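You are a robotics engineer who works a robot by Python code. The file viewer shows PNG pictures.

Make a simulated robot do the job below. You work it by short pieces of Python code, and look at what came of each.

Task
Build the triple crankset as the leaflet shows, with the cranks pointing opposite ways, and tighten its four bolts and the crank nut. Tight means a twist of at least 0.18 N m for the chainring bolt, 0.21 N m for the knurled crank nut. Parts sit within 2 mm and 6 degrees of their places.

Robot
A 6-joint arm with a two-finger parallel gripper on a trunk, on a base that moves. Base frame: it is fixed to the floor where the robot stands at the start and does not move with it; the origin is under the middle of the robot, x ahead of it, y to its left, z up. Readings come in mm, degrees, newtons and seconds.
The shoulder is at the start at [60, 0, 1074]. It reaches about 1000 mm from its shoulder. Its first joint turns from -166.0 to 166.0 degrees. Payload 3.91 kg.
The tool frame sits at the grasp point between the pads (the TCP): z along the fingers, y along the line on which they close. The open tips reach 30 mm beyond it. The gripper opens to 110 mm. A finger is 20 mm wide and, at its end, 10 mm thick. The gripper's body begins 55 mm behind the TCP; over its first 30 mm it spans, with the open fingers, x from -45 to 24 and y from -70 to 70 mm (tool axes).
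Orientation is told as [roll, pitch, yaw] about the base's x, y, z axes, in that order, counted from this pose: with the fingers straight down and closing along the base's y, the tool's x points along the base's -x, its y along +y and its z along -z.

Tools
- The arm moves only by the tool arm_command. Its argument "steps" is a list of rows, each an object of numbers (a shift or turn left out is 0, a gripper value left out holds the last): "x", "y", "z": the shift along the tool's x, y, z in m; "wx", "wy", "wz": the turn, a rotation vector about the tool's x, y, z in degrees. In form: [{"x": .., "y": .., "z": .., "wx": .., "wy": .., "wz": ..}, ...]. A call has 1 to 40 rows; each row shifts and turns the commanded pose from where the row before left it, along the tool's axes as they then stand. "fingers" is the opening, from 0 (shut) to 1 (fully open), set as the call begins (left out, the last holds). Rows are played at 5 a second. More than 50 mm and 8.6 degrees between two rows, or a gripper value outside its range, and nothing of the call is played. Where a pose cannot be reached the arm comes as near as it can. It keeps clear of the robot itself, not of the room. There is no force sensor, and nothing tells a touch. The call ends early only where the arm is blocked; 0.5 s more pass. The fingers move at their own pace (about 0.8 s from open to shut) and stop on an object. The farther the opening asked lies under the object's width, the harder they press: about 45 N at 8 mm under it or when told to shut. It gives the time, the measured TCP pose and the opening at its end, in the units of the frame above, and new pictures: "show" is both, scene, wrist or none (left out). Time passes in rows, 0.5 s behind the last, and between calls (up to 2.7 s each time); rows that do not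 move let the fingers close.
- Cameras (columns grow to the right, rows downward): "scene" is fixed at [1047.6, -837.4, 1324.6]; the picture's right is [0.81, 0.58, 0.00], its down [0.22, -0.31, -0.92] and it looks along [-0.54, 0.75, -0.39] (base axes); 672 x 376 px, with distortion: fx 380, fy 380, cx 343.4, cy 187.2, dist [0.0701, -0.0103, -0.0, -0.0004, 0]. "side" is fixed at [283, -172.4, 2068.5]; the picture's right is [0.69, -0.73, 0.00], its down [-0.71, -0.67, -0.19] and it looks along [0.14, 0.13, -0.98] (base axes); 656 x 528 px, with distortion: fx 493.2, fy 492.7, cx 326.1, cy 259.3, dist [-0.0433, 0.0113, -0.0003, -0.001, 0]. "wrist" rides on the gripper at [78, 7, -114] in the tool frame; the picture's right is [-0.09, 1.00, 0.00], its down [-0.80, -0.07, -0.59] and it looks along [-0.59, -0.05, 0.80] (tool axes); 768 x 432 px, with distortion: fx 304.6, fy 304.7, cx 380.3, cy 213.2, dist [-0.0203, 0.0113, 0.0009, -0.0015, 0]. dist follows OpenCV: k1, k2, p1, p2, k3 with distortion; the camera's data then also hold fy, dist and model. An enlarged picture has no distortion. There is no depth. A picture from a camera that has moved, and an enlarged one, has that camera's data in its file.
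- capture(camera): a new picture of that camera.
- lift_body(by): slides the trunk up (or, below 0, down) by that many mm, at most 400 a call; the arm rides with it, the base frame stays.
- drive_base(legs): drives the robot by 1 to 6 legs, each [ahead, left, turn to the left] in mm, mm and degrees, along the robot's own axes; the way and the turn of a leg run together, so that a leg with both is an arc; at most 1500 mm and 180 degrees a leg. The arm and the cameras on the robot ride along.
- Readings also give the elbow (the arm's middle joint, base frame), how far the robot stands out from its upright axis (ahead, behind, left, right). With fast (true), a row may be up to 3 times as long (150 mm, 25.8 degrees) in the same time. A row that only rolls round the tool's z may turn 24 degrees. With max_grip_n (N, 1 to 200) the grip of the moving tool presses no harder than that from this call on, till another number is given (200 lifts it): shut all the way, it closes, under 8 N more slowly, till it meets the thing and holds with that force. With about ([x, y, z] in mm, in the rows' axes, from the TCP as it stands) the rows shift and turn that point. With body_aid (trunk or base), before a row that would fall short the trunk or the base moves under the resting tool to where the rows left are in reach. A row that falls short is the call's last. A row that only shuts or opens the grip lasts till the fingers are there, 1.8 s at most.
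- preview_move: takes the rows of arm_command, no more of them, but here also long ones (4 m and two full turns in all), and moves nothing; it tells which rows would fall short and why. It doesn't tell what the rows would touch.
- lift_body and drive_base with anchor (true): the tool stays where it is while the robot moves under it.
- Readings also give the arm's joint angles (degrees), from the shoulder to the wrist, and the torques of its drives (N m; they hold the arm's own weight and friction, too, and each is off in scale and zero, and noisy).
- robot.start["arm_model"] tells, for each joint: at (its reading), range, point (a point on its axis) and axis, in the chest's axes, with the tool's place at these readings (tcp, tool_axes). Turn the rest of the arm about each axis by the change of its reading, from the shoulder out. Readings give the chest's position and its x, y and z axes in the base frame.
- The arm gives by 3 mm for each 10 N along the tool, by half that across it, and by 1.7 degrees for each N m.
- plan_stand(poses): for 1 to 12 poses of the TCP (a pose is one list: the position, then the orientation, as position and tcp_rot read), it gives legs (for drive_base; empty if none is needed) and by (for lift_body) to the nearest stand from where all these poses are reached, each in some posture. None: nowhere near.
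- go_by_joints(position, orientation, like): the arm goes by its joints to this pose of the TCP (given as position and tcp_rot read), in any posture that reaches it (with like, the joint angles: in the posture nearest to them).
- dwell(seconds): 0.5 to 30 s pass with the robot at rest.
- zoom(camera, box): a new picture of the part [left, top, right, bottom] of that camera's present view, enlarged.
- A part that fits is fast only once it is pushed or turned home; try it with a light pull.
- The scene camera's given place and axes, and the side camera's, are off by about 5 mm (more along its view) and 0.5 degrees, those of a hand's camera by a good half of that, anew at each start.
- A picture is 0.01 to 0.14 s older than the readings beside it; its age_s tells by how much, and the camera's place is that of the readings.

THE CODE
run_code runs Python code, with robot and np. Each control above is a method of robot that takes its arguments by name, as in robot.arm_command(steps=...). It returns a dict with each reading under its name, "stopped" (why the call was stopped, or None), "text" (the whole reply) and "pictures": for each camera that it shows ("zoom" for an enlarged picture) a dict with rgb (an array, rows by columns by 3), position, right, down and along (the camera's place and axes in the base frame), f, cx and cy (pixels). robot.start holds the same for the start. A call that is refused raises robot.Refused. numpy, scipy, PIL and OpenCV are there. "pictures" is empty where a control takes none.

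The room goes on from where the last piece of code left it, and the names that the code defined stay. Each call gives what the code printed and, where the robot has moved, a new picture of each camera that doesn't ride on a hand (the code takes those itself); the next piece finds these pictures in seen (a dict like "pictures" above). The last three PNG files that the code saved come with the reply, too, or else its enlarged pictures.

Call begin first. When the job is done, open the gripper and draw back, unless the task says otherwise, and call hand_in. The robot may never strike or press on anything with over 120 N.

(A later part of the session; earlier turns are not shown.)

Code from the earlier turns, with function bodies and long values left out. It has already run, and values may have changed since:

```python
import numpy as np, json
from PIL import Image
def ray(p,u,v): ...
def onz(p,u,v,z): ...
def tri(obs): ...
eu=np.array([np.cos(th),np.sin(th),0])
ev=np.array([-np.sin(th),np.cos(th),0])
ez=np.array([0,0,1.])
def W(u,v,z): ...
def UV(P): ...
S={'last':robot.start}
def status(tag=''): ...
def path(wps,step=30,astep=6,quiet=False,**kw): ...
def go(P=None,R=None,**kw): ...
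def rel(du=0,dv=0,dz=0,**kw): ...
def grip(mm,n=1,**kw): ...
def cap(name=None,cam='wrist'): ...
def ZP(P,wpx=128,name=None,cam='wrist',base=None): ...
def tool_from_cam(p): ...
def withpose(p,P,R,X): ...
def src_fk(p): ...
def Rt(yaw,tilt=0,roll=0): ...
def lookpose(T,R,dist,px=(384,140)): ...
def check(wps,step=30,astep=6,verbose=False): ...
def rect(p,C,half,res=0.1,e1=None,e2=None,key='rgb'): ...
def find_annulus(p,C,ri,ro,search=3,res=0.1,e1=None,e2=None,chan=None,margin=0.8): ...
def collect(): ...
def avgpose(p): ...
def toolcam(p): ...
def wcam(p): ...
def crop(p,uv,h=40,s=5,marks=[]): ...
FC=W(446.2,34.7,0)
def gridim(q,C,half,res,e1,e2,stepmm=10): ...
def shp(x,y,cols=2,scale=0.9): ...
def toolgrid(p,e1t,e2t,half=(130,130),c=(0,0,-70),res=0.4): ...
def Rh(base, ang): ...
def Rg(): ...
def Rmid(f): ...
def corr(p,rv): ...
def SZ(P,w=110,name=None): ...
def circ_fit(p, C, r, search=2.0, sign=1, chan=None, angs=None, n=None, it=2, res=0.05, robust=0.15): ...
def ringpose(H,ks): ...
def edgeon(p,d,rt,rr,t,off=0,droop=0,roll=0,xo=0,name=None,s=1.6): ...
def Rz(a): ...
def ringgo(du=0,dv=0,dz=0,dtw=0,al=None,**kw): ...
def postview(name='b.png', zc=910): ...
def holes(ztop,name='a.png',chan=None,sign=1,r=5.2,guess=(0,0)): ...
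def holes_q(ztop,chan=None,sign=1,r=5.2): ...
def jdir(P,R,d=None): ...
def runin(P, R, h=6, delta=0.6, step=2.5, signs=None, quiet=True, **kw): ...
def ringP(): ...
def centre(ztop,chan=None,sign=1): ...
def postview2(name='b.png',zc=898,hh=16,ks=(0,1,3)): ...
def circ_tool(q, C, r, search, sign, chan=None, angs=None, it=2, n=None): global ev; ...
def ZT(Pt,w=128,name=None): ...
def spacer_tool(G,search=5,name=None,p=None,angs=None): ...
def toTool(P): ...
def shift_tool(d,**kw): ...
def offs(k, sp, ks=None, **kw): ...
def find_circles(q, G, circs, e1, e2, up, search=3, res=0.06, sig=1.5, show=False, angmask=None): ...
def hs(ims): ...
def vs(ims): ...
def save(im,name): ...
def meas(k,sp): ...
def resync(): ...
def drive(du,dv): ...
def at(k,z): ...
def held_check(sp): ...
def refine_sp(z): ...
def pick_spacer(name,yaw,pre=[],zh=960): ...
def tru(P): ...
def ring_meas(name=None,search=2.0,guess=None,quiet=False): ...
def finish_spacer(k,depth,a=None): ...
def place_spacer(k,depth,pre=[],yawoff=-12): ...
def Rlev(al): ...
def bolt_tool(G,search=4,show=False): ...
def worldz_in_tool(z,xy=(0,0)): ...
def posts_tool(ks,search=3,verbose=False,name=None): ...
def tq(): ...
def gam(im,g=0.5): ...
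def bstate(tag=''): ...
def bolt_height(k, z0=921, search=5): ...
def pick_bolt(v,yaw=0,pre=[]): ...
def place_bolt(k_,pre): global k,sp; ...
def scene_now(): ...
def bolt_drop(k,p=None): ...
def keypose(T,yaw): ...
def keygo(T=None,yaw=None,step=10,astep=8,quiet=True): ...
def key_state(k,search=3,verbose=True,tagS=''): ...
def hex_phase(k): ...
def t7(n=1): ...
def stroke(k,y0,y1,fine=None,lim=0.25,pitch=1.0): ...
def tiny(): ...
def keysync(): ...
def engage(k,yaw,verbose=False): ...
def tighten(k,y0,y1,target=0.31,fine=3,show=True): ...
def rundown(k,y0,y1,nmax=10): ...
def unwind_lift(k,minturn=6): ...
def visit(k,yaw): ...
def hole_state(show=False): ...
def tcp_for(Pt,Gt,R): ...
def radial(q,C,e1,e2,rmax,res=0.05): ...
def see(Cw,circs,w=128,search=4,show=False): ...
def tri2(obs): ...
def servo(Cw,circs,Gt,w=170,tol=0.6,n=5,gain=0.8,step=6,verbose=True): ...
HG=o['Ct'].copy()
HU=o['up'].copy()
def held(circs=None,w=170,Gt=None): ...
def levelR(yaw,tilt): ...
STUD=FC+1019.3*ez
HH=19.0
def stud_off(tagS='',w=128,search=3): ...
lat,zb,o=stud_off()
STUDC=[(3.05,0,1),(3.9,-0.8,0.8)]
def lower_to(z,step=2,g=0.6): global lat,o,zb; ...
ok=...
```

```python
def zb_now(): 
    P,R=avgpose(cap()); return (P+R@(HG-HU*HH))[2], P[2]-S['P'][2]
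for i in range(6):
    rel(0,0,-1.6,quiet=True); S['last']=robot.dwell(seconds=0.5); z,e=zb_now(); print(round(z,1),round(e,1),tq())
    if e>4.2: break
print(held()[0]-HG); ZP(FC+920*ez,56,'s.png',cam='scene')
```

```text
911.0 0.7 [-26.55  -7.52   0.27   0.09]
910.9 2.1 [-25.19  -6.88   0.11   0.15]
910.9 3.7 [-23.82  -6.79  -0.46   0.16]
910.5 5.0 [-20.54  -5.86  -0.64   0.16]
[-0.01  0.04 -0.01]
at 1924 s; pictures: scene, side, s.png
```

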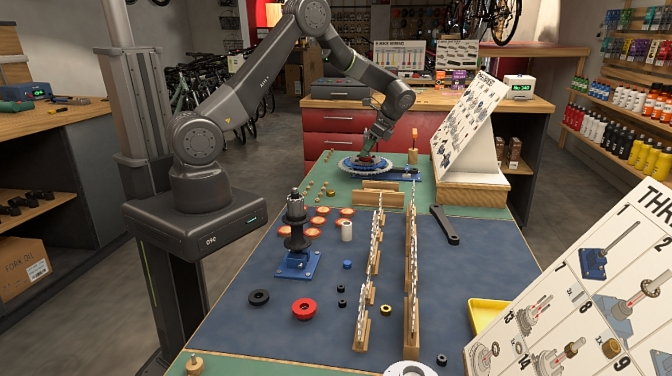

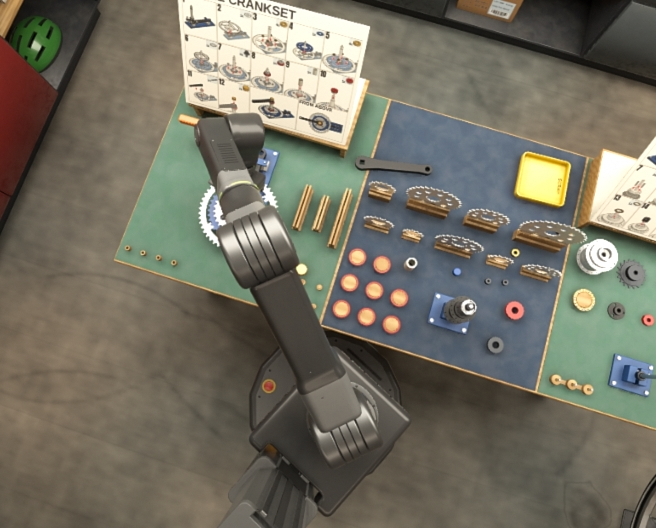

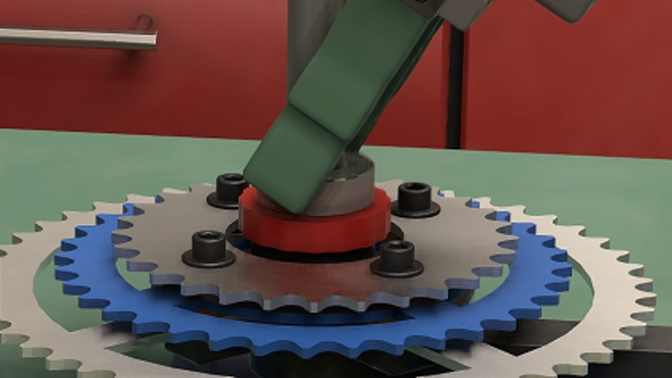

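```python
for dz in (4.5,2,2):
    rel(0,0,dz,step=2,quiet=True); S['last']=robot.dwell(seconds=0.5); z,e=zb_now(); print(round(z,1),round(e,1),tq())
ZP(FC+920*ez,56,'s.png',cam='scene')
```

```text
910.4 0.4 [-26.97  -7.65   0.2    0.1 ]
912.9 0.9 [-26.11  -7.69   0.24   0.12]
914.3 0.3 [-26.11  -7.68   0.29   0.11]
at 1928 s; pictures: scene, side, s.png
```

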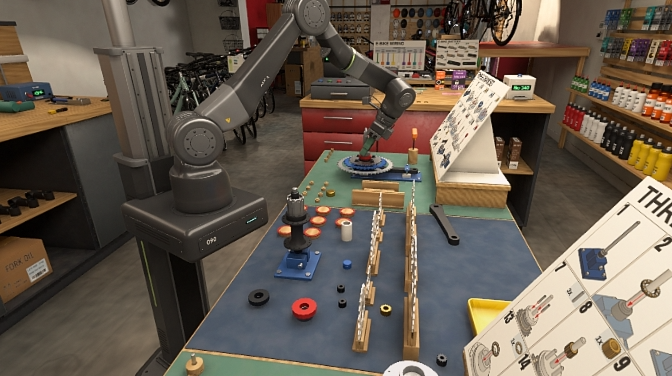

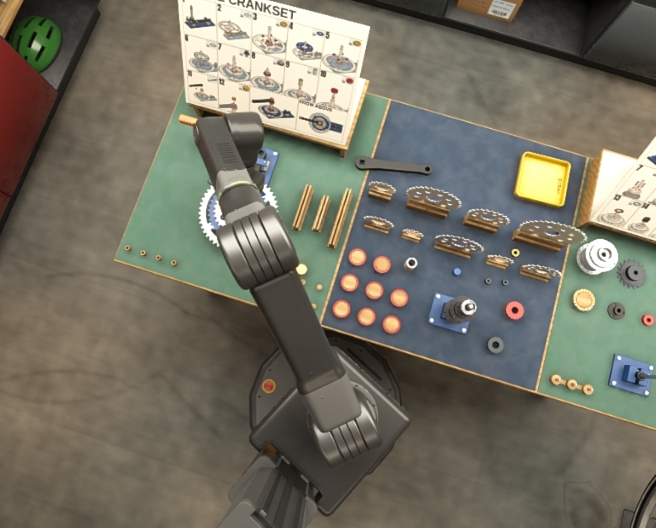

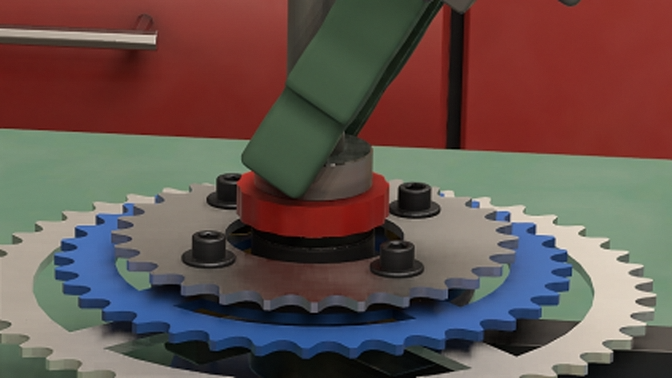

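```python
rel(0,0,-6.5,step=1.5,quiet=True); print(zb_now(),tq()); rel(0,0,1.8,quiet=True); print(zb_now())
grip(40); grip(64); shift_tool([0,0,-70]); rel(0,0,100); ZP(FC+950*ez,100,'s.png',cam='scene'); cap('w.png')
```

```text
(np.float64(910.3845485885668), np.float64(2.83989395176809)) [-23.95  -6.08  -0.1    0.17]
(np.float64(909.884341890325), np.float64(0.5586187020176112))
gap 40.2
gap 64.3
 uvz [ 488.59   27.62 1013.7 ] err [-0.95  0.81  2.26] rerr [-0.42 -0.03 -0.15] gap 64.3 q [-65.1  54.3  51.9  22.4  94.3  47.4] t 1932.1
 uvz [ 489.12   29.14 1113.7 ] err [-0.42  2.34  2.26] rerr [-0.43 -0.13 -0.15] gap 64.3 q [-65.1  49.   45.1  23.1 105.4  52.1] t 1933.3
at 1933 s; pictures: scene, side, s.png, w.png
```

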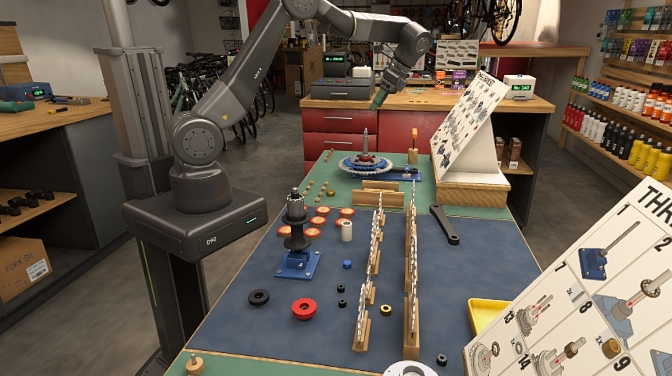

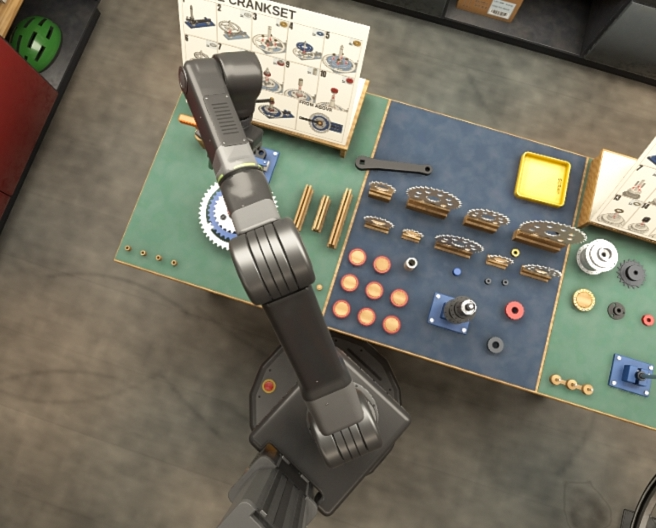

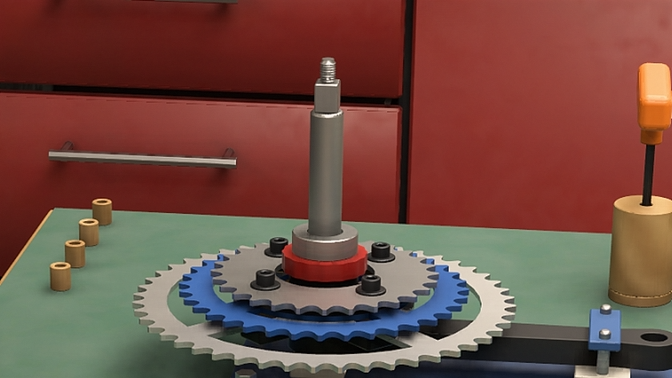

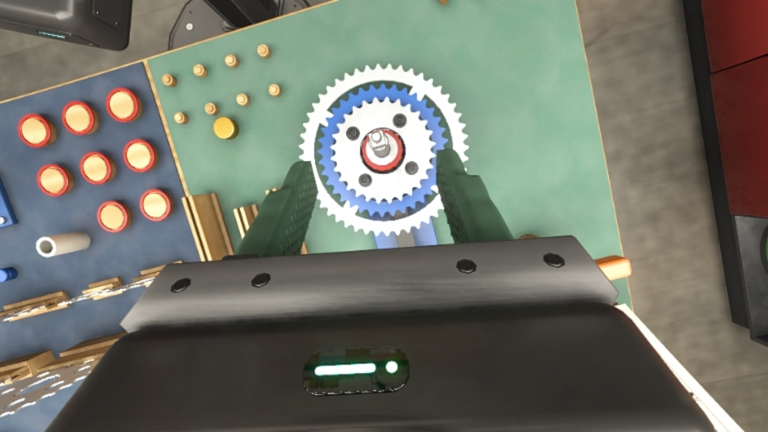

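```python
resync(); SL=W(447,-413,894); R1=Rt(105,-30); G2=np.array([0.,0,12.])
wp=[(W(480,-100,1150),Rt(0,-15)),(W(450,-250,1150),Rt(60,-15)),(tcp_for(SL+200*ez,G2,R1),R1),(tcp_for(SL+90*ez,G2,R1),R1)]
if check(wp+[(tcp_for(SL,G2,R1),R1)]):
    path(wp); resync(); cap('w.png'); p=ZP(SL,128,'z.png'); ZP(SL-20*ez,70,'s.png',cam='scene')
```

```text
ok  [ 480. -100. 1150.] q [-60.  33.  66.   9.  94.  35.] maxstep 7 wrist [ 533. -100. 1348.] elb [ 212. -246. 1462.]
ok  [ 450. -250. 1150.] q [-54.  21.  85.  -8.  86. -30.] maxstep 9 wrist [ 477. -204. 1348.] elb [ 153. -304. 1492.]
ok  [ 445.45 -407.2  1104.39] q [-41.  17. 108. -35.  60. -70.] maxstep 9 wrist [ 419. -308. 1282.] elb [ 128. -335. 1500.]
ok  [ 445.45 -407.2   994.39] q [-40.  29. 117. -46.  44. -53.] maxstep 9 wrist [ 419. -308. 1172.] elb [ 217. -314. 1473.]
ok  [ 445.45 -407.2   904.39] q [-37.  42. 121. -66.  33. -32.] maxstep 12 wrist [ 419. -308. 1082.] elb [ 304. -305. 1424.]
 uvz [ 445.54 -410.04  991.6 ] err [ 0.09 -2.83 -2.79] rerr [ 0.02 -0.08  0.05] gap 64.3 q [-39.6  29.6 117.2 -47.   43.1 -53. ] t 1939.1
at 1939 s; pictures: scene, side, w.png, z.png, s.png
```

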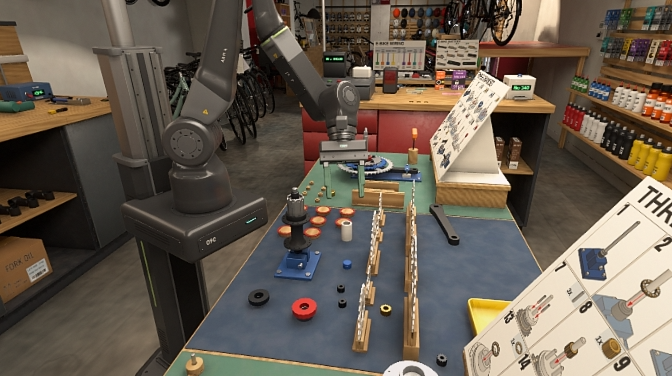

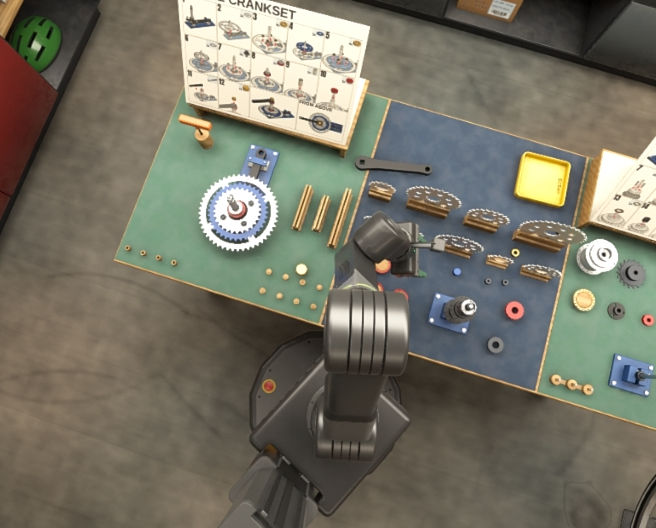

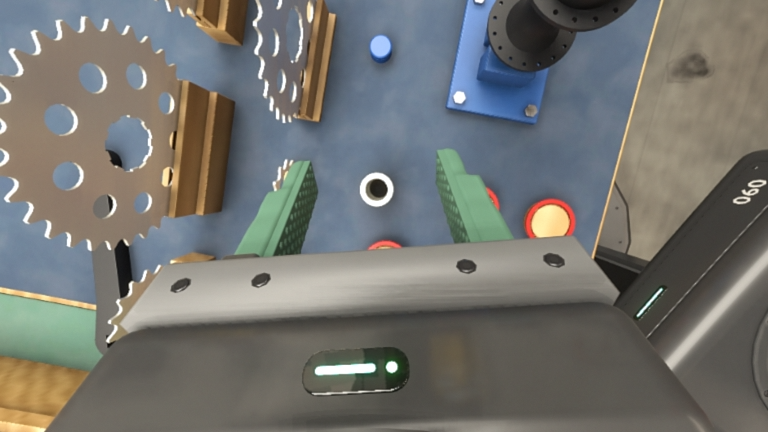

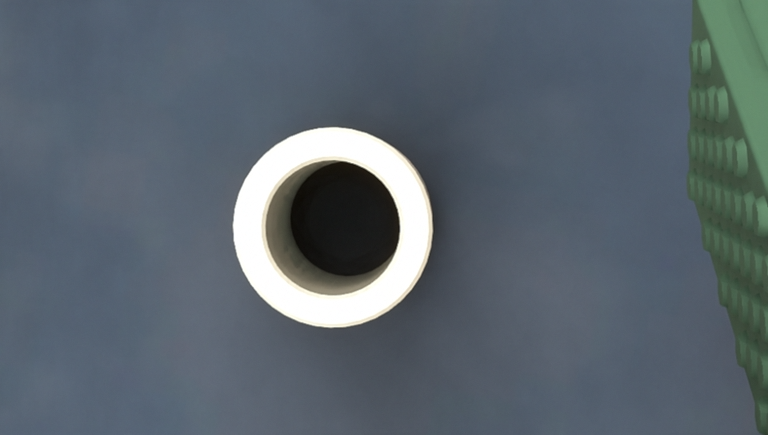

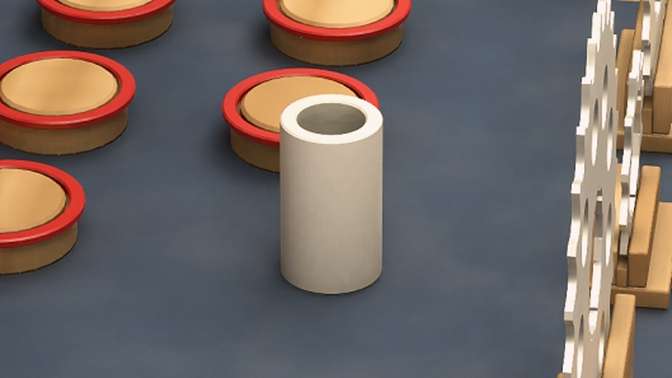

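```python
q=wcam(p); C=onz(q,333,227,894); print(UV(C)); print(radial(q,C,eu,ev,16))
SL=C.copy(); SLC=[(9.2,0,1),(8.7,-0.5,0.5),(12.9,0,1)]
bb=wcam(cap()); print('rack teeth', [UV(tri([(bb,u_,v_),(bb,u_+0.01,v_)])[0]) if False else (UV(ray(bb,u_,v_)[0]+ray(bb,u_,v_)[1]*((521-UV(ray(bb,u_,v_)[0])[0])/UV(ray(bb,u_,v_)[1])[0]))) for u_,v_ in [(254,20),(262,80),(285,122),(276,180)]])
grip(46)
for yw,tl in ((105,-30),(120,-30),(120,-26)):
    R=Rt(yw,tl); P=tcp_for(SL,G2,R); check([(tcp_for(SL+40*ez,G2,R),R),(P,R)])
    print([UV(P+R@np.array(c_)).round(0) for c_ in ([24,60,-55],[24,-60,-55],[-45,60,-55],[-45,-60,-55])])
```

```text
[ 450.08 -412.18  894.  ]
[(np.float64(8.65), 1.36), (np.float64(13.0), 1.69)]
rack teeth [array([ 521.  , -487.11,  974.55]), array([ 521.  , -463.42,  957.61]), array([ 521.  , -447.95,  914.61]), array([ 521.  , -406.72,  915.8 ])]
gap 46.3
ok  [ 448.53 -406.38  944.39] q [-39.  37. 119. -56.  37. -43.] maxstep 11 wrist [ 422. -307. 1122.] elb [ 266. -307. 1449.]
ok  [ 448.53 -406.38  904.39] q [-37.  43. 120. -66.  33. -32.] maxstep 11 wrist [ 422. -307. 1082.] elb [ 305. -305. 1424.]
[array([ 389., -415.,  964.]), array([ 505., -384.,  964.]), array([ 373., -358.,  930.]), array([ 489., -327.,  930.])]
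ok  [ 447.08 -406.98  944.39] q [-35.  35. 125. -74.  29. -42.] maxstep 16 wrist [ 396. -318. 1122.] elb [ 258. -323. 1455.]
ok  [ 447.08 -406.98  904.39] q [-32.  41. 126. -90.  27. -27.] maxstep 16 wrist [ 396. -318. 1082.] elb [ 301. -329. 1429.]
[array([ 392., -431.,  964.]), array([ 496., -371.,  964.]), array([ 362., -379.,  930.]), array([ 466., -319.,  930.])]
ok  [ 447.45 -407.62  944.79] q [-35.  34. 123. -63.  27. -52.] maxstep 10 wrist [ 403. -330. 1129.] elb [ 253. -325. 1458.]
ok  [ 447.45 -407.62  904.79] q [-32.  41. 124. -81.  24. -36.] maxstep 18 wrist [ 403. -330. 1089.] elb [ 295. -332. 1433.]
[array([ 394., -435.,  965.]), array([ 498., -375.,  965.]), array([ 363., -382.,  934.]), array([ 467., -322.,  934.])]
at 1940 s; pictures: scene, side
```

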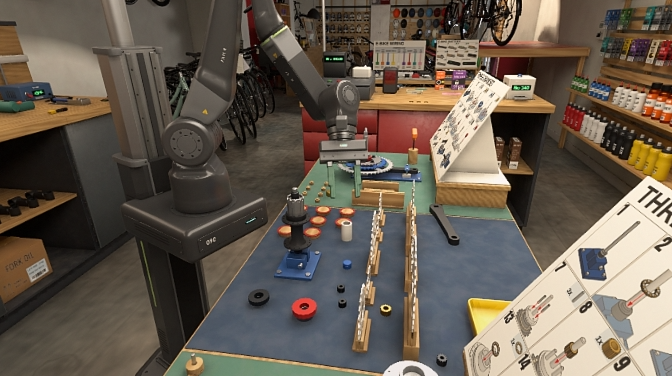

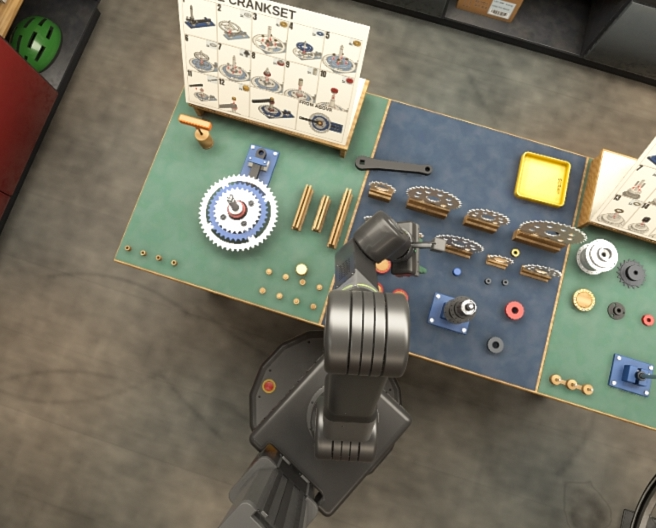

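```python
SLC=[(8.7,-0.4,1),(13.0,-0.4,1)]; G2=np.array([3.,0,12.])
go(tcp_for(SL+35*ez,G2,R1),R1,step=15); o=see(SL,SLC,w=150); print(UV(o['C']),o['cf'],radial(o['q'],o['Ct'],o['e1'],o['e2'],16))
o=servo(SL,SLC,G2,tol=0.7,w=150)
grip(0,2,max_grip_n=35); status(); o=see(SL,SLC,w=150); print(o['Ct'],UV(o['C']),tq(),radial(o['q'],o['Ct'],o['e1'],o['e2'],16)); Image.fromarray(S['sp']['rgb']).save('z.png'); ZP(SL,80,'s.png',cam='scene')
```

```text
uvz [ 451.36 -403.43  938.8 ] err [3.5  0.45 0.91] rerr [0.27 0.16 0.05] gap 46.3 q [-38.9  37.6 118.8 -55.9  36.8 -42. ] t 1941.2
[ 450.86 -411.68  894.  ] 3.403701066970825 [(np.float64(5.55), 0.27), (np.float64(8.65), 1.75), (np.float64(9.2), 0.51), (np.float64(12.4), 0.34), (np.float64(12.9), 2.24)]
off [ -1.72   0.85 -34.67] cf 3.4 tq [-16.17  -3.55   0.17   0.11]
off [ 0.86 -0.69 -1.96] cf 3.6 tq [-16.97  -2.47   0.21   0.13]
off [-0.02 -1.21 -0.73] cf 3.4 tq [-16.88  -2.53   0.26   0.15]
off [-0.07 -0.35  0.53] cf 3.2 tq [-16.68  -2.31   0.22   0.14]
gap 24.7
 uvz [ 448.32 -404.16  904.  ] err [1.42 0.42 1.2 ] rerr [0.19 0.05 0.  ] gap 24.7 q [-37.6  42.8 120.2 -65.1  33.2 -32.2] t 1945.4
[ 3.79  0.16 11.69] [ 450.53 -412.41  894.  ] [-17.28  -2.38   0.35   0.07] [(np.float64(4.8), 0.28), (np.float64(8.7), 1.69), (np.float64(9.2), 0.56), (np.float64(12.4), 0.9), (np.float64(12.9), 1.68)]
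at 1945 s; pictures: scene, side, z.png, s.png
```

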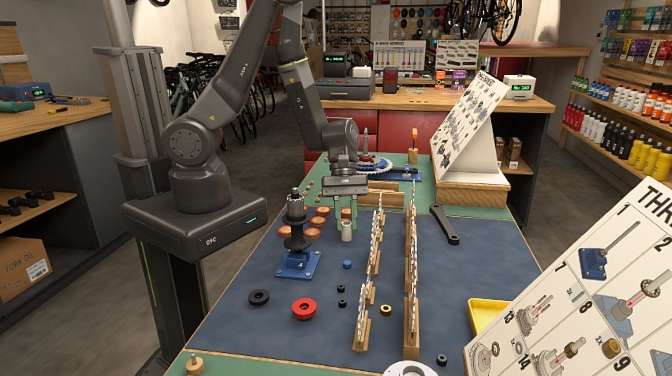

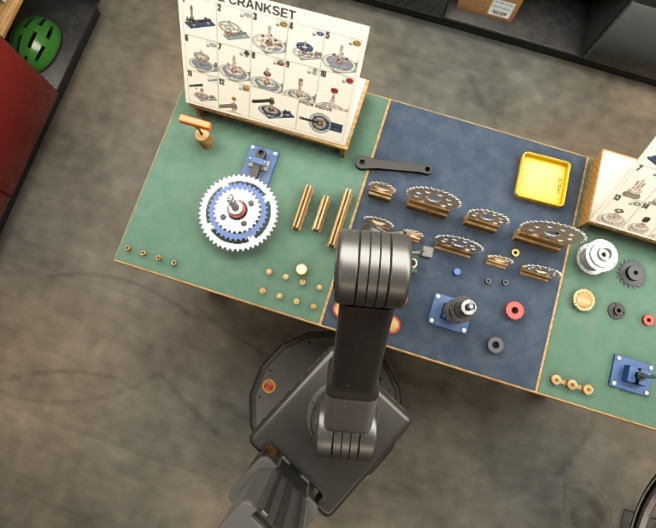

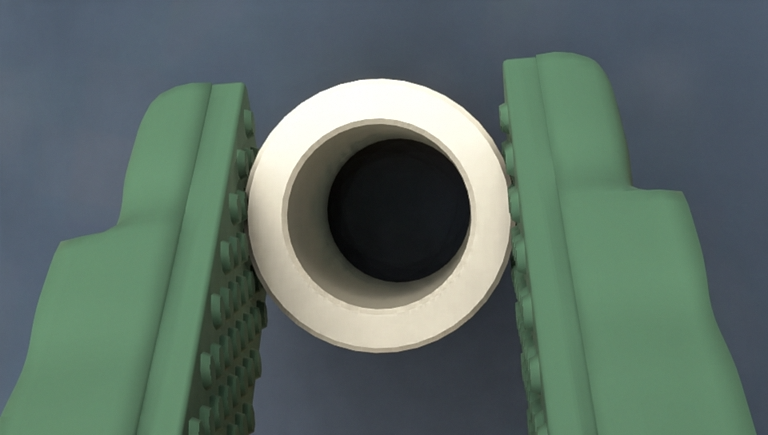

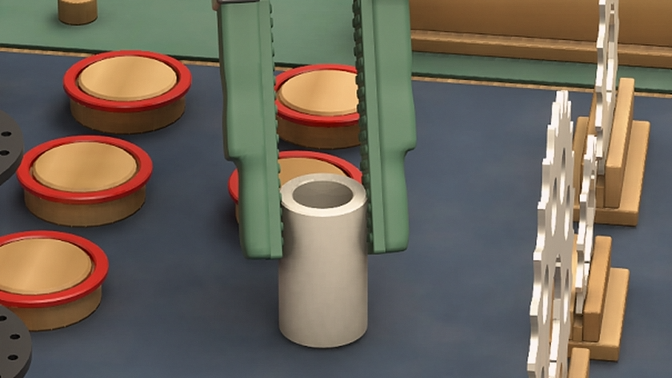

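```python
HG=o['Ct'].copy(); HU=o['up'].copy(); HE1,HE2=o['e1'],o['e2']; HH=43.7; SLC=[(8.7,-0.5,1),(9.2,0,0.5),(12.4,0,0.5),(12.9,-0.5,1)]
def both():
    C,cf=held(SLC,150); q=S['hq']; B,sc,cfb=find_circles(q,HG-HU*HH,[(8.7,0.5,1)],HE1,HE2,HU,search=2); return C,cf,B,cfb
C,cf,B,cfb=both(); print('on mat',C-HG,cf,B-(HG-HU*HH),cfb,radial(S['hq'],B,HE1,HE2,11))
rel(0,0,30,step=8); rel(0,0,200,step=25); C,cf,B,cfb=both(); print('lifted',C-HG,cf,B-(HG-HU*HH),cfb)
HG=C.copy(); HU2=(C-B)/np.linalg.norm(C-B); print('tilt',np.degrees(np.cross(HU,HU2)))
R2=levelR(70,-30); resync()
wp=[(W(446,-150,1135),Rt(90,-30)),(tcp_for(FC+1100*ez,HG,R2),R2)]
if check(wp+[(tcp_for(FC+974*ez,HG,R2),R2)]):
    path(wp); resync(); go(tcp_for(FC+1072*ez,HG,R2),R2,step=10); S['last']=robot.dwell(seconds=0.5)
    lat,zb,o=stud_off(); Image.fromarray(S['sp']['rgb']).save('z.png'); Image.fromarray(S['sim']).save('a0.png'); ZP(FC+1010*ez,110,'s.png',cam='scene')
```

```text
on mat [ 0.01 -0.01  0.01] 2.959003448486328 [-0.14 -0.09 -0.08] 2.9199163913726807 [(np.float64(8.7), 1.64), (np.float64(9.4), 0.25)]
 uvz [ 447.19 -402.6   933.3 ] err [0.29 1.98 0.5 ] rerr [0.19 0.05 0.  ] gap 24.7 q [-39.   38.2 119.4 -57.4  36.1 -40.1] t 1946.6
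 uvz [ 447.2  -403.27 1133.6 ] err [0.3  1.31 0.8 ] rerr [0.19 0.05 0.  ] gap 24.7 q [-41.9  14.7 105.  -33.1  65.2 -73. ] t 1948.7
lifted [ 0.08 -0.02  0.04] 2.8915884494781494 [-0.07 -0.1  -0.04] 2.3300840854644775
tilt [ 0.1  -0.23  0.06]
ok  [ 446. -150. 1135.] q [-71.  30.  82. -21.  90. -41.] maxstep 8 wrist [ 446.  -47. 1313.] elb [ 175. -235. 1472.]
ok  [ 449.48   43.28 1108.27] q [-80.  51.  48.  -8. 110. -16.] maxstep 10 wrist [ 484.  139. 1286.] elb [ 230. -109. 1382.]
ok  [449.48  43.28 982.27] q [-80.  58.  55.  -8.  95. -14.] maxstep 5 wrist [ 484.  139. 1160.] elb [ 251.  -80. 1342.]
 uvz [ 449.03   46.87 1110.5 ] err [-0.45  3.59  2.23] rerr [0.2  0.06 0.  ] gap 24.7 q [-80.3  50.8  47.8  -7.8 109.8 -16. ] t 1952.4
 uvz [ 449.24   42.08 1079.7 ] err [-0.24 -1.19 -0.57] rerr [-0.3  -0.13  0.1 ] gap 24.7 q [-80.1  51.9  51.   -8.1 105.9 -15.6] t 1953.4
 lat [0.25 1.29] bottom z 1027.5 cf 1.5 tq [-25.96  -8.64   0.41   0.12] zerr -0.8 stud [446.4   34.36]
at 1954 s; pictures: scene, side, z.png, a0.png, s.png
```

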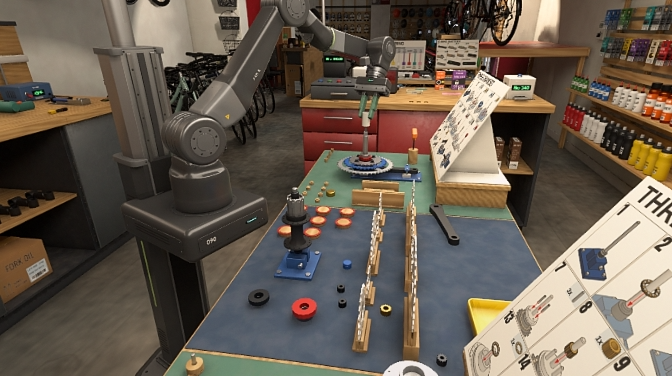

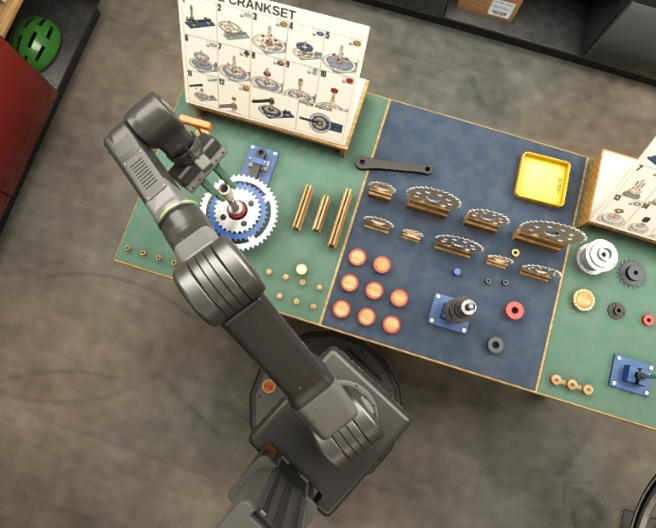

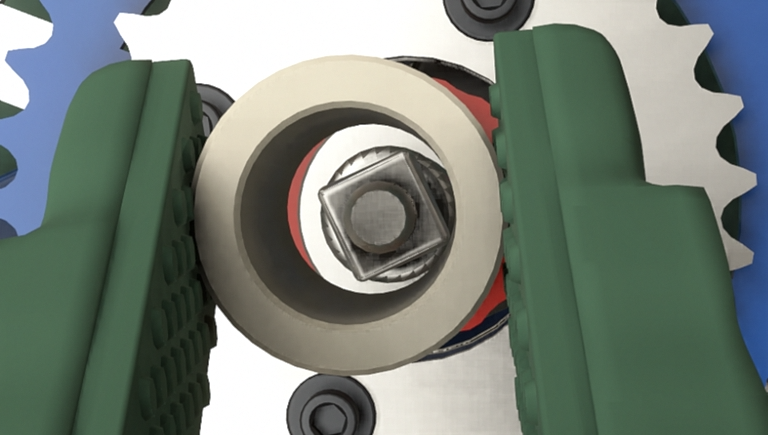

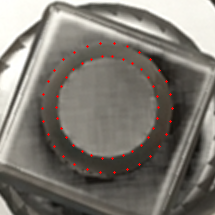

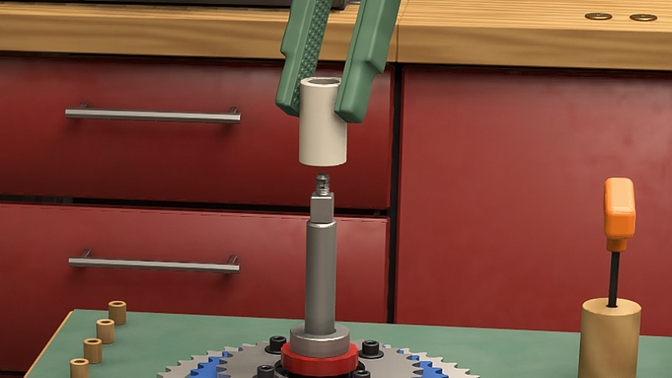

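```python
HC_=SLC
def lower_to(z,step=2,g=0.6):
    global lat,zb,o
    go(S['P']+lat*g-ez*(zb-z),step=step,quiet=True); lat,zb,o=stud_off()
    C,cf=held(HC_,150); print('   in grip',C-HG); return zb-z<2.4 and np.linalg.norm(C-HG)<0.5
def centre(z,tol=0.55,n=4):
    for i in range(n):
        if np.linalg.norm(lat)<tol: break
        lower_to(z,2,0.6)
ok=lower_to(1011,5,0.9); centre(1011)
if ok: ok=lower_to(1003.5,1.5)
if ok: ok=lower_to(995,2)
if ok: ok=lower_to(988.5,1.5)
print(ok); Image.fromarray(S['hq']['rgb']).save('a2.png'); ZP(FC+990*ez,110,'s.png',cam='scene')
```

```text
lat [-0.68  1.46] bottom z 1010.5 cf 2.4 tq [-26.38  -8.2    0.3    0.13] zerr -1.3 stud [445.61  33.42]
   in grip [-0.02  0.01 -0.01]
 lat [-0.07  0.59] bottom z 1011.1 cf 2.5 tq [-25.78  -8.68   0.46   0.16] zerr -1.2 stud [446.33  34.22]
   in grip [-0.02  0.01 -0.01]
 lat [0.1  0.33] bottom z 1011.2 cf 2.4 tq [-26.03  -8.5    0.4    0.11] zerr -0.9 stud [446.36  34.14]
   in grip [-0.02  0.   -0.01]
 lat [-0.18 -0.18] bottom z 1003.9 cf 2.4 tq [-26.75  -8.23   0.33   0.16] zerr -0.5 stud [445.45  33.24]
   in grip [-0.02  0.   -0.01]
 lat [-0.12  0.01] bottom z 993.1 cf 2.5 tq [-26.73  -8.11   0.3    0.16] zerr -2.4 stud [445.6  33. ]
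   in grip [-0.02  0.   -0.01]
 lat [ 0.24 -0.15] bottom z 989.3 cf 2.4 tq [-26.14  -8.16   0.3    0.12] zerr -1.6 stud [445.84  34.11]
   in grip [-0.02  0.01 -0.01]
True
at 1960 s; pictures: scene, side, a2.png, s.png
```

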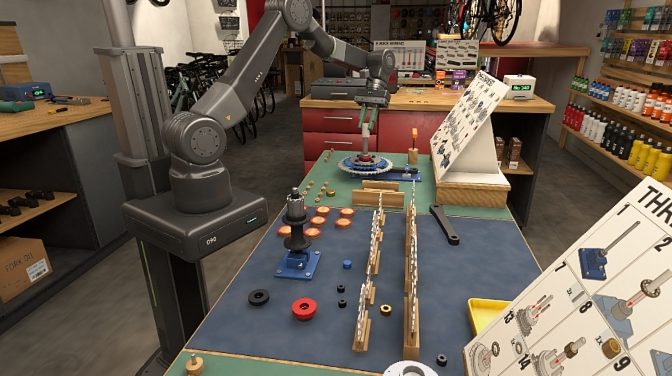

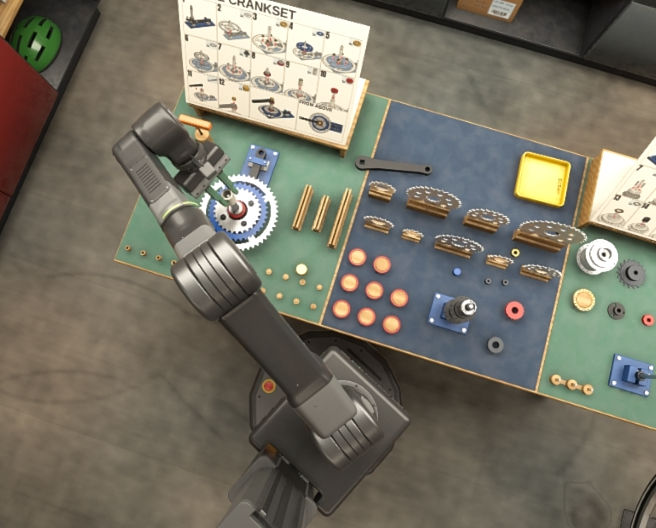

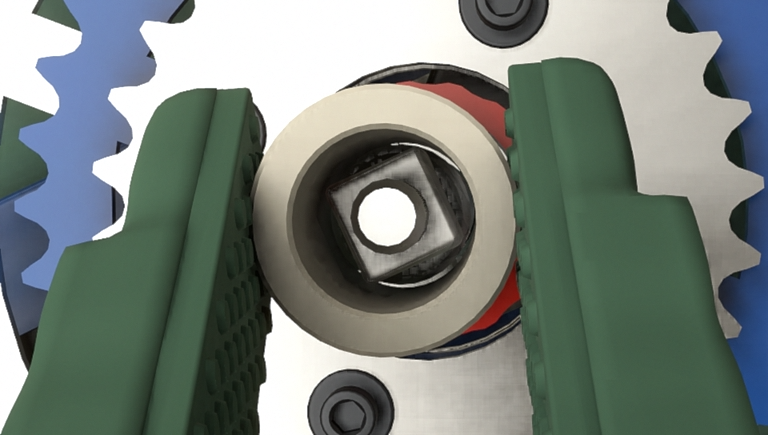

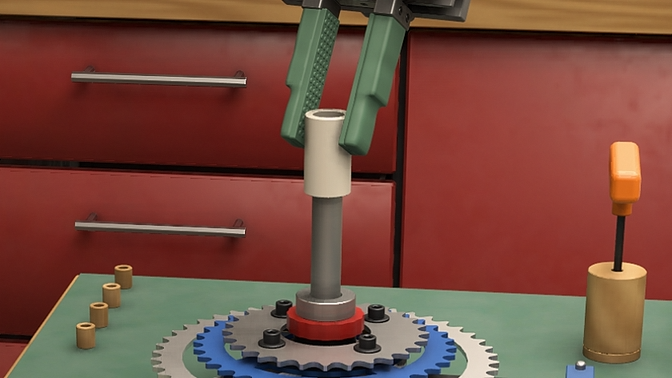

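```python
for z in (975,955,933):
    ok=lower_to(z,4,g=0.4)
    if not ok: break
print(ok)
if ok:
    z,e0=zb_now()
    for i in range(7):
        rel(0,0,-1.6,quiet=True); S['last']=robot.dwell(seconds=0.5); z,e=zb_now(); print(round(z,1),round(e-e0,1),tq())
        if e-e0>3.2: break
ZP(FC+955*ez,70,'s.png',cam='scene')
```

```text
lat [0.02 0.4 ] bottom z 975.1 cf 2.2 tq [-26.78  -7.91   0.36   0.16] zerr -1.4 stud [446.32  32.9 ]
   in grip [-0.02  0.01 -0.01]
 lat [ 0.12 -0.05] bottom z 954.2 cf 2.2 tq [-27.22  -7.67   0.33   0.13] zerr -2.2 stud [446.15  33.75]
   in grip [-0.02  0.   -0.01]
 lat [0.13 0.19] bottom z 933.3 cf 2.3 tq [-26.57  -7.23   0.38   0.13] zerr -1.9 stud [446.25  32.81]
   in grip [-0.01  0.01 -0.01]
True
931.4 -0.3 [-26.72  -7.09   0.65   0.12]
930.1 0.0 [-25.26  -7.93  -0.1    0.1 ]
930.0 1.6 [-23.01  -6.63  -0.37   0.13]
930.0 3.1 [-21.55  -6.13  -0.66   0.13]
930.0 4.7 [-18.91  -5.39  -1.3    0.14]
at 1969 s; pictures: scene, side, s.png
```

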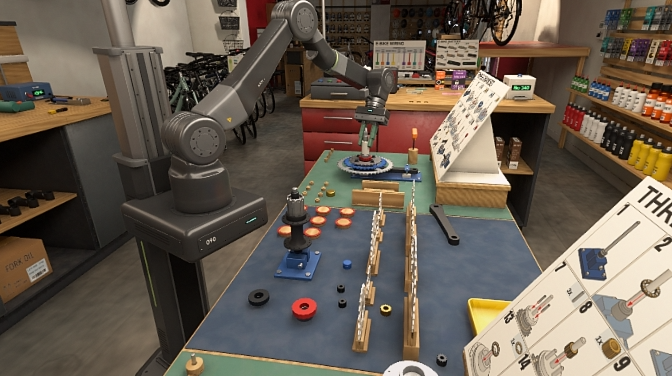

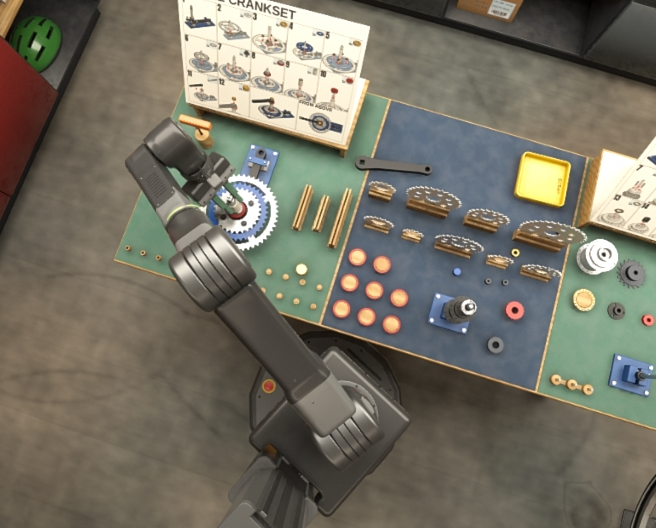

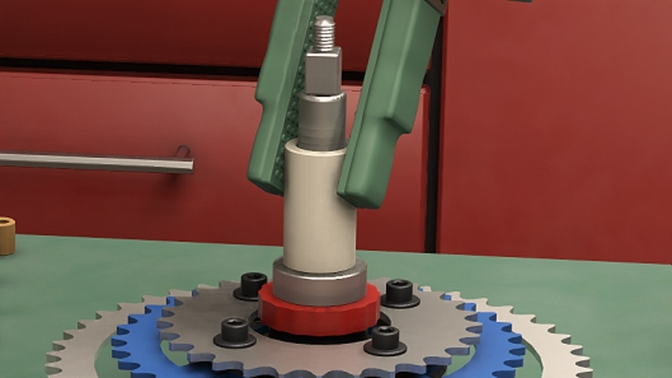

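```python
rel(0,0,4.0,step=2,quiet=True); grip(32); grip(62); shift_tool([0,0,-60]); rel(0,0,95); resync()
CUP2=W(414,-689,869.5); R1=Rt(-80,-30); G3=np.array([0.,0,20.])
wp=[(W(450,-150,1160),Rt(20,-20)),(W(450,-450,1160),Rt(-40,-20)),(tcp_for(CUP2+260*ez,G3,R1),R1),(tcp_for(CUP2+90*ez,G3,R1),R1)]
if check(wp+[(tcp_for(CUP2,G3,R1),R1)]):
    path(wp); resync(); cap('w.png'); p=ZP(CUP2,128,'z.png'); ZP(CUP2-10*ez,70,'s.png',cam='scene')
```

```text
gap 31.8
gap 61.7
 uvz [ 459.29   71.13 1034.8 ] err [-0.23 -2.69 -0.42] rerr [-0.39 -0.1  -0.  ] gap 61.7 q [-80.8  58.5  45.9  -7.7 104.7 -14.7] t 1971.7
 uvz [ 461.53   70.02 1122.6 ] err [ 2.01 -3.8  -7.62] rerr [-0.05 -0.04  0.1 ] gap 61.7 q [-80.6  54.3  39.2  -8.1 115.1 -16.5] t 1973.4
ok  [ 450. -150. 1160.] q [-59.  29.  71.   5.  99.  14.] maxstep 7 wrist [ 516. -126. 1353.] elb [ 194. -263. 1473.]
ok  [ 450. -450. 1160.] q [-16.  24.  79.  10.  95.  30.] maxstep 8 wrist [ 504. -495. 1353.] elb [ 180. -376. 1488.]
ok  [ 415.74 -698.85 1146.82] q [ 18.  39.  58.  18. 107.  38.] maxstep 8 wrist [ 434. -800. 1324.] elb [ 224. -515. 1440.]
ok  [ 415.74 -698.85  976.82] q [18. 50. 69. 17. 86. 32.] maxstep 7 wrist [ 434. -800. 1154.] elb [ 272. -560. 1388.]
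ok  [ 415.74 -698.85  886.82] q [18. 58. 70. 18. 77. 29.] maxstep 5 wrist [ 434. -800. 1064.] elb [ 302. -590. 1342.]
 uvz [ 414.54 -695.92  976.8 ] err [-1.2   2.93 -0.02] rerr [ 0.02 -0.09  0.05] gap 61.7 q [17.8 49.5 69.4 17.5 86.  31.5] t 1981.4
at 1981 s; pictures: scene, side, w.png, z.png, s.png
```

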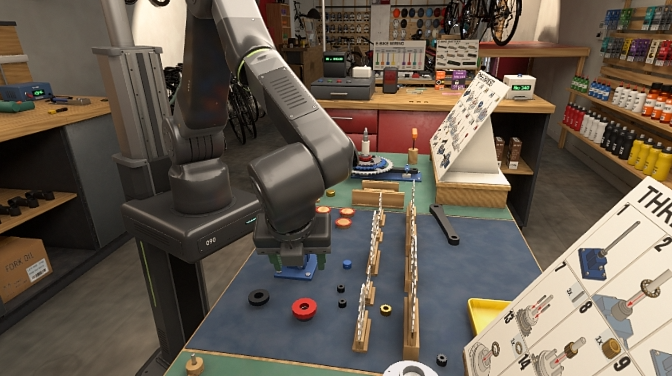

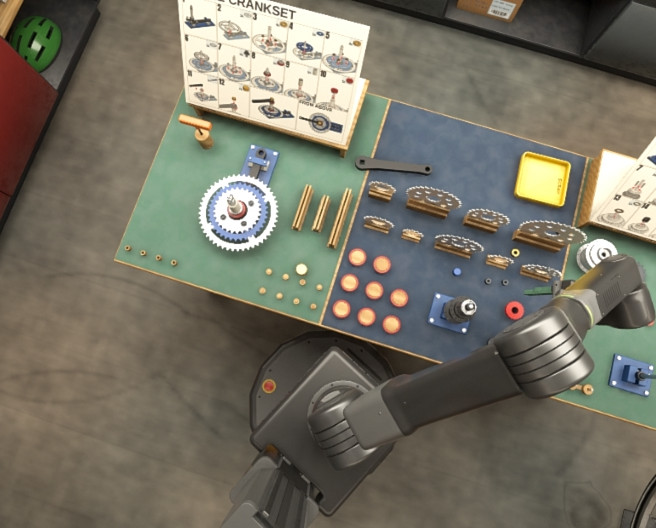

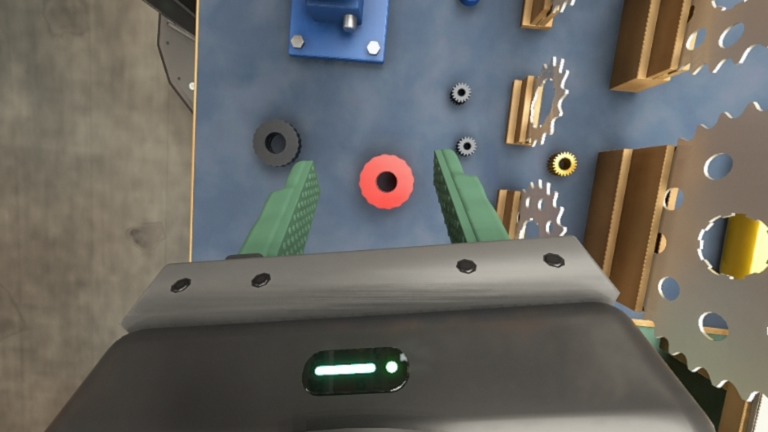

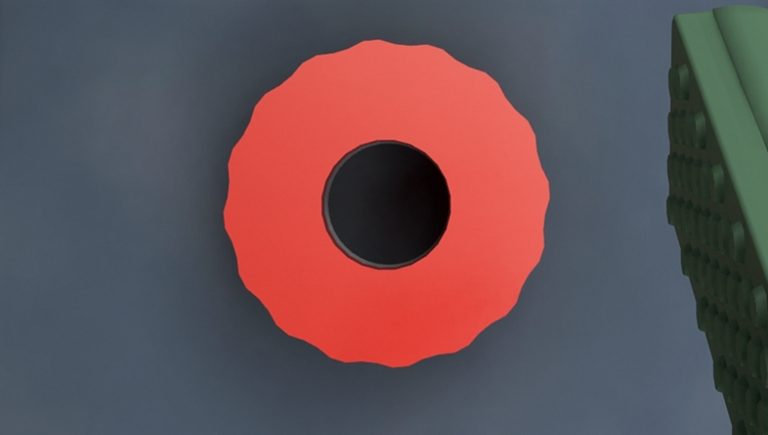

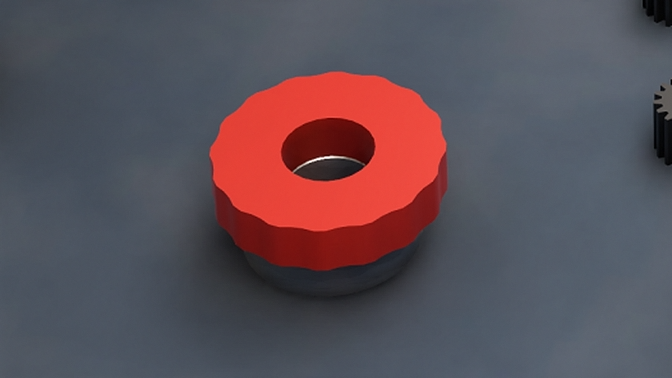

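```python
q=wcam(p); C=onz(q,387,204,869.5); print(UV(C),radial(q,C,eu,ev,25)); CUP2=C.copy()
lobe=onz(q,549,190,869.5)-C; print('lobe dir',np.degrees(np.arctan2(UV(lobe)[1],UV(lobe)[0])))
R1=Rt(-91,-30); G3=np.array([0.,0,19.5]); C2C=[(8.7,0,1),(21.7,0,0.5)]
grip(58); go(tcp_for(CUP2+30*ez,G3,R1),R1,step=15); o=servo(CUP2,C2C,G3,tol=0.7,w=170)
grip(0,2,max_grip_n=40); status(); o=see(CUP2,C2C,w=170); print(o['Ct'],UV(o['C']),tq(),radial(o['q'],o['Ct'],o['e1'],o['e2'],25)); Image.fromarray(S['sp']['rgb']).save('z.png'); ZP(CUP2,80,'s.png',cam='scene')
```

```text
[ 417.46 -686.3   869.5 ] [(np.float64(8.1), 0.76), (np.float64(8.5), 1.14), (np.float64(21.7), 0.45)]
lobe dir 10.39502207928592
gap 57.6
 uvz [ 416.83 -698.28  917.3 ] err [-0.46 -2.23  0.91] rerr [0.3  0.25 0.05] gap 57.6 q [19.3 54.2 71.5 21.7 77.3 37. ] t 1983.7
off [  0.36   1.59 -30.82] cf 3.1 tq [-23.76  -6.75   0.19   0.12]
off [-0.55  0.09  0.37] cf 3.2 tq [-25.69  -5.85   0.21   0.09]
gap 42.4
 uvz [ 418.3  -696.43  887.3 ] err [ 0.67 -1.9   0.19] rerr [ 0.1  -0.17  0.1 ] gap 42.4 q [19.2 57.1 71.7 22.1 74.1 35.6] t 1986.4
[ 0.84  0.07 20.18] [ 418.79 -686.01  869.5 ] [-23.45  -5.85   0.02   0.1 ] [(np.float64(7.85), 0.33), (np.float64(8.1), 0.29), (np.float64(8.65), 1.82), (np.float64(21.4), 0.5), (np.float64(21.9), 0.46)]
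at 1986 s; pictures: scene, side, z.png, s.png
```

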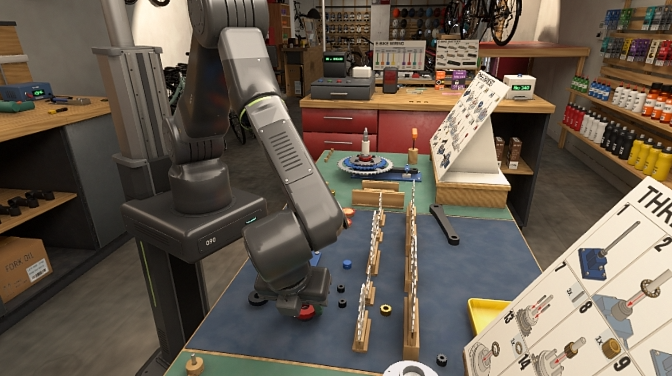

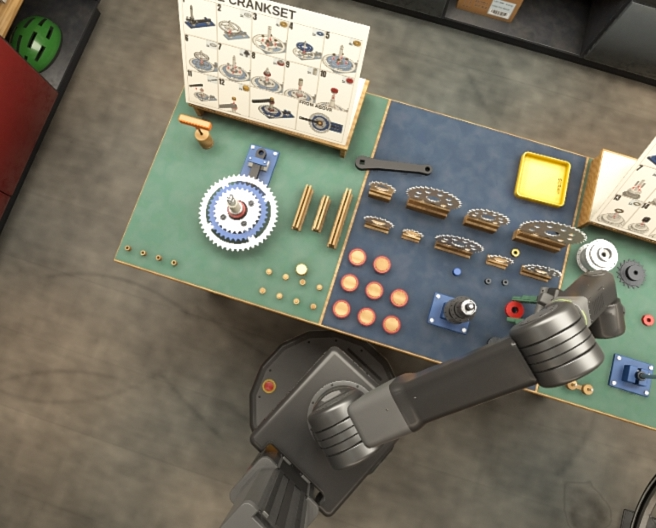

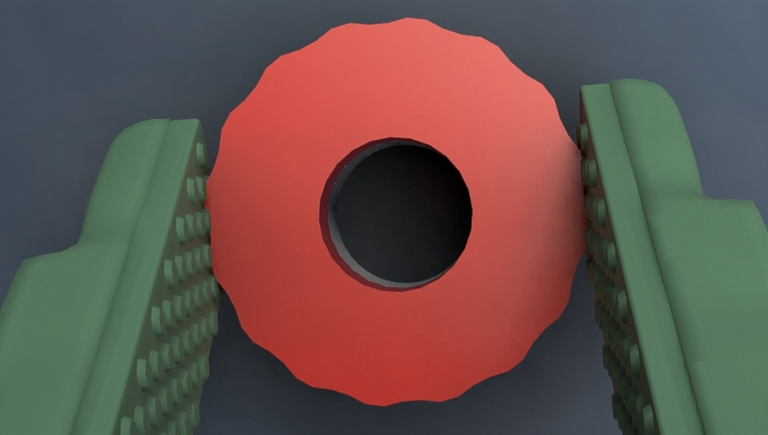

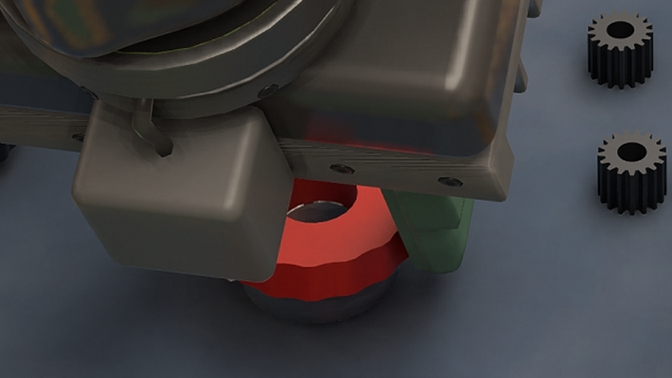

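```python
HG=o['Ct'].copy(); HU=o['up'].copy(); HE1,HE2=o['e1'],o['e2']; HH=19.2; HC_=[(8.65,0,1)]
C,cf=held(HC_,150); print(C-HG,cf); HG=C.copy()
rel(0,0,30,step=8); rel(0,0,215,step=25); C,cf=held(HC_,150); print('lifted',C-HG,cf)
R2=levelR(-10,-30); resync()
wp=[(W(430,-450,1135),Rt(-60,-30)),(W(446,-150,1130),Rt(-30,-30)),(tcp_for(FC+1085*ez,HG,R2),R2)]
if check(wp+[(tcp_for(FC+993*ez,HG,R2),R2)]):
    path(wp); resync(); go(tcp_for(FC+1048*ez,HG,R2),R2,step=10); S['last']=robot.dwell(seconds=0.5)
    lat,zb,o=stud_off(); print(held(HC_,150)[0]-HG); Image.fromarray(S['sp']['rgb']).save('z.png'); Image.fromarray(S['sim']).save('a0.png'); ZP(FC+1000*ez,110,'s.png',cam='scene')
```

```text
[-0.01  0.01 -0.  ] 3.0839884281158447
 uvz [ 417.8  -696.08  917.2 ] err [ 0.17 -1.54  0.09] rerr [-0.   -0.26  0.05] gap 42.4 q [19.2 54.1 71.8 21.9 76.6 36.7] t 1987.5
 uvz [ 417.63 -697.33 1130.2 ] err [ 0.   -2.8  -1.91] rerr [ 0.2  -0.18  0.1 ] gap 42.4 q [ 19.3  38.   61.9  21.7 101.   46.2] t 1989.8
lifted [0.01 0.01 0.  ] 2.4095449447631836
ok  [ 430. -450. 1135.] q [-10.  25.  82.  21.  96.  43.] maxstep 7 wrist [ 481. -539. 1313.] elb [ 184. -394. 1484.]
ok  [ 446. -150. 1130.] q [-50.  30.  74.  24.  94.  53.] maxstep 7 wrist [ 535. -201. 1308.] elb [ 210. -286. 1470.]
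ok  [ 456.85   32.68 1102.04] q [-67.  47.  52.  24. 101.  52.] maxstep 7 wrist [ 558.   14. 1279.] elb [ 261. -173. 1405.]
ok  [ 456.85   32.68 1010.04] q [-67.  52.  57.  23.  90.  48.] maxstep 5 wrist [ 558.   14. 1187.] elb [ 284. -152. 1377.]
 uvz [ 460.79   32.72 1103.7 ] err [3.94 0.04 1.66] rerr [ 0.09  0.19 -0.45] gap 42.4 q [-66.8  46.4  51.4  24.  100.9  52.3] t 1996.4
 uvz [ 456.22   33.18 1065.  ] err [-0.63  0.51 -0.04] rerr [ 0.05 -0.01  0.25] gap 42.4 q [-67.3  48.   55.1  23.4  95.9  50. ] t 1997.6
 lat [ 0.56 -0.02] bottom z 1028.9 cf 1.5 tq [-25.07  -8.94   0.25   0.12] zerr 0.1 stud [446.08  34.98]
[-0.01 -0.03 -0.  ]
at 1998 s; pictures: scene, side, z.png, a0.png, s.png
```

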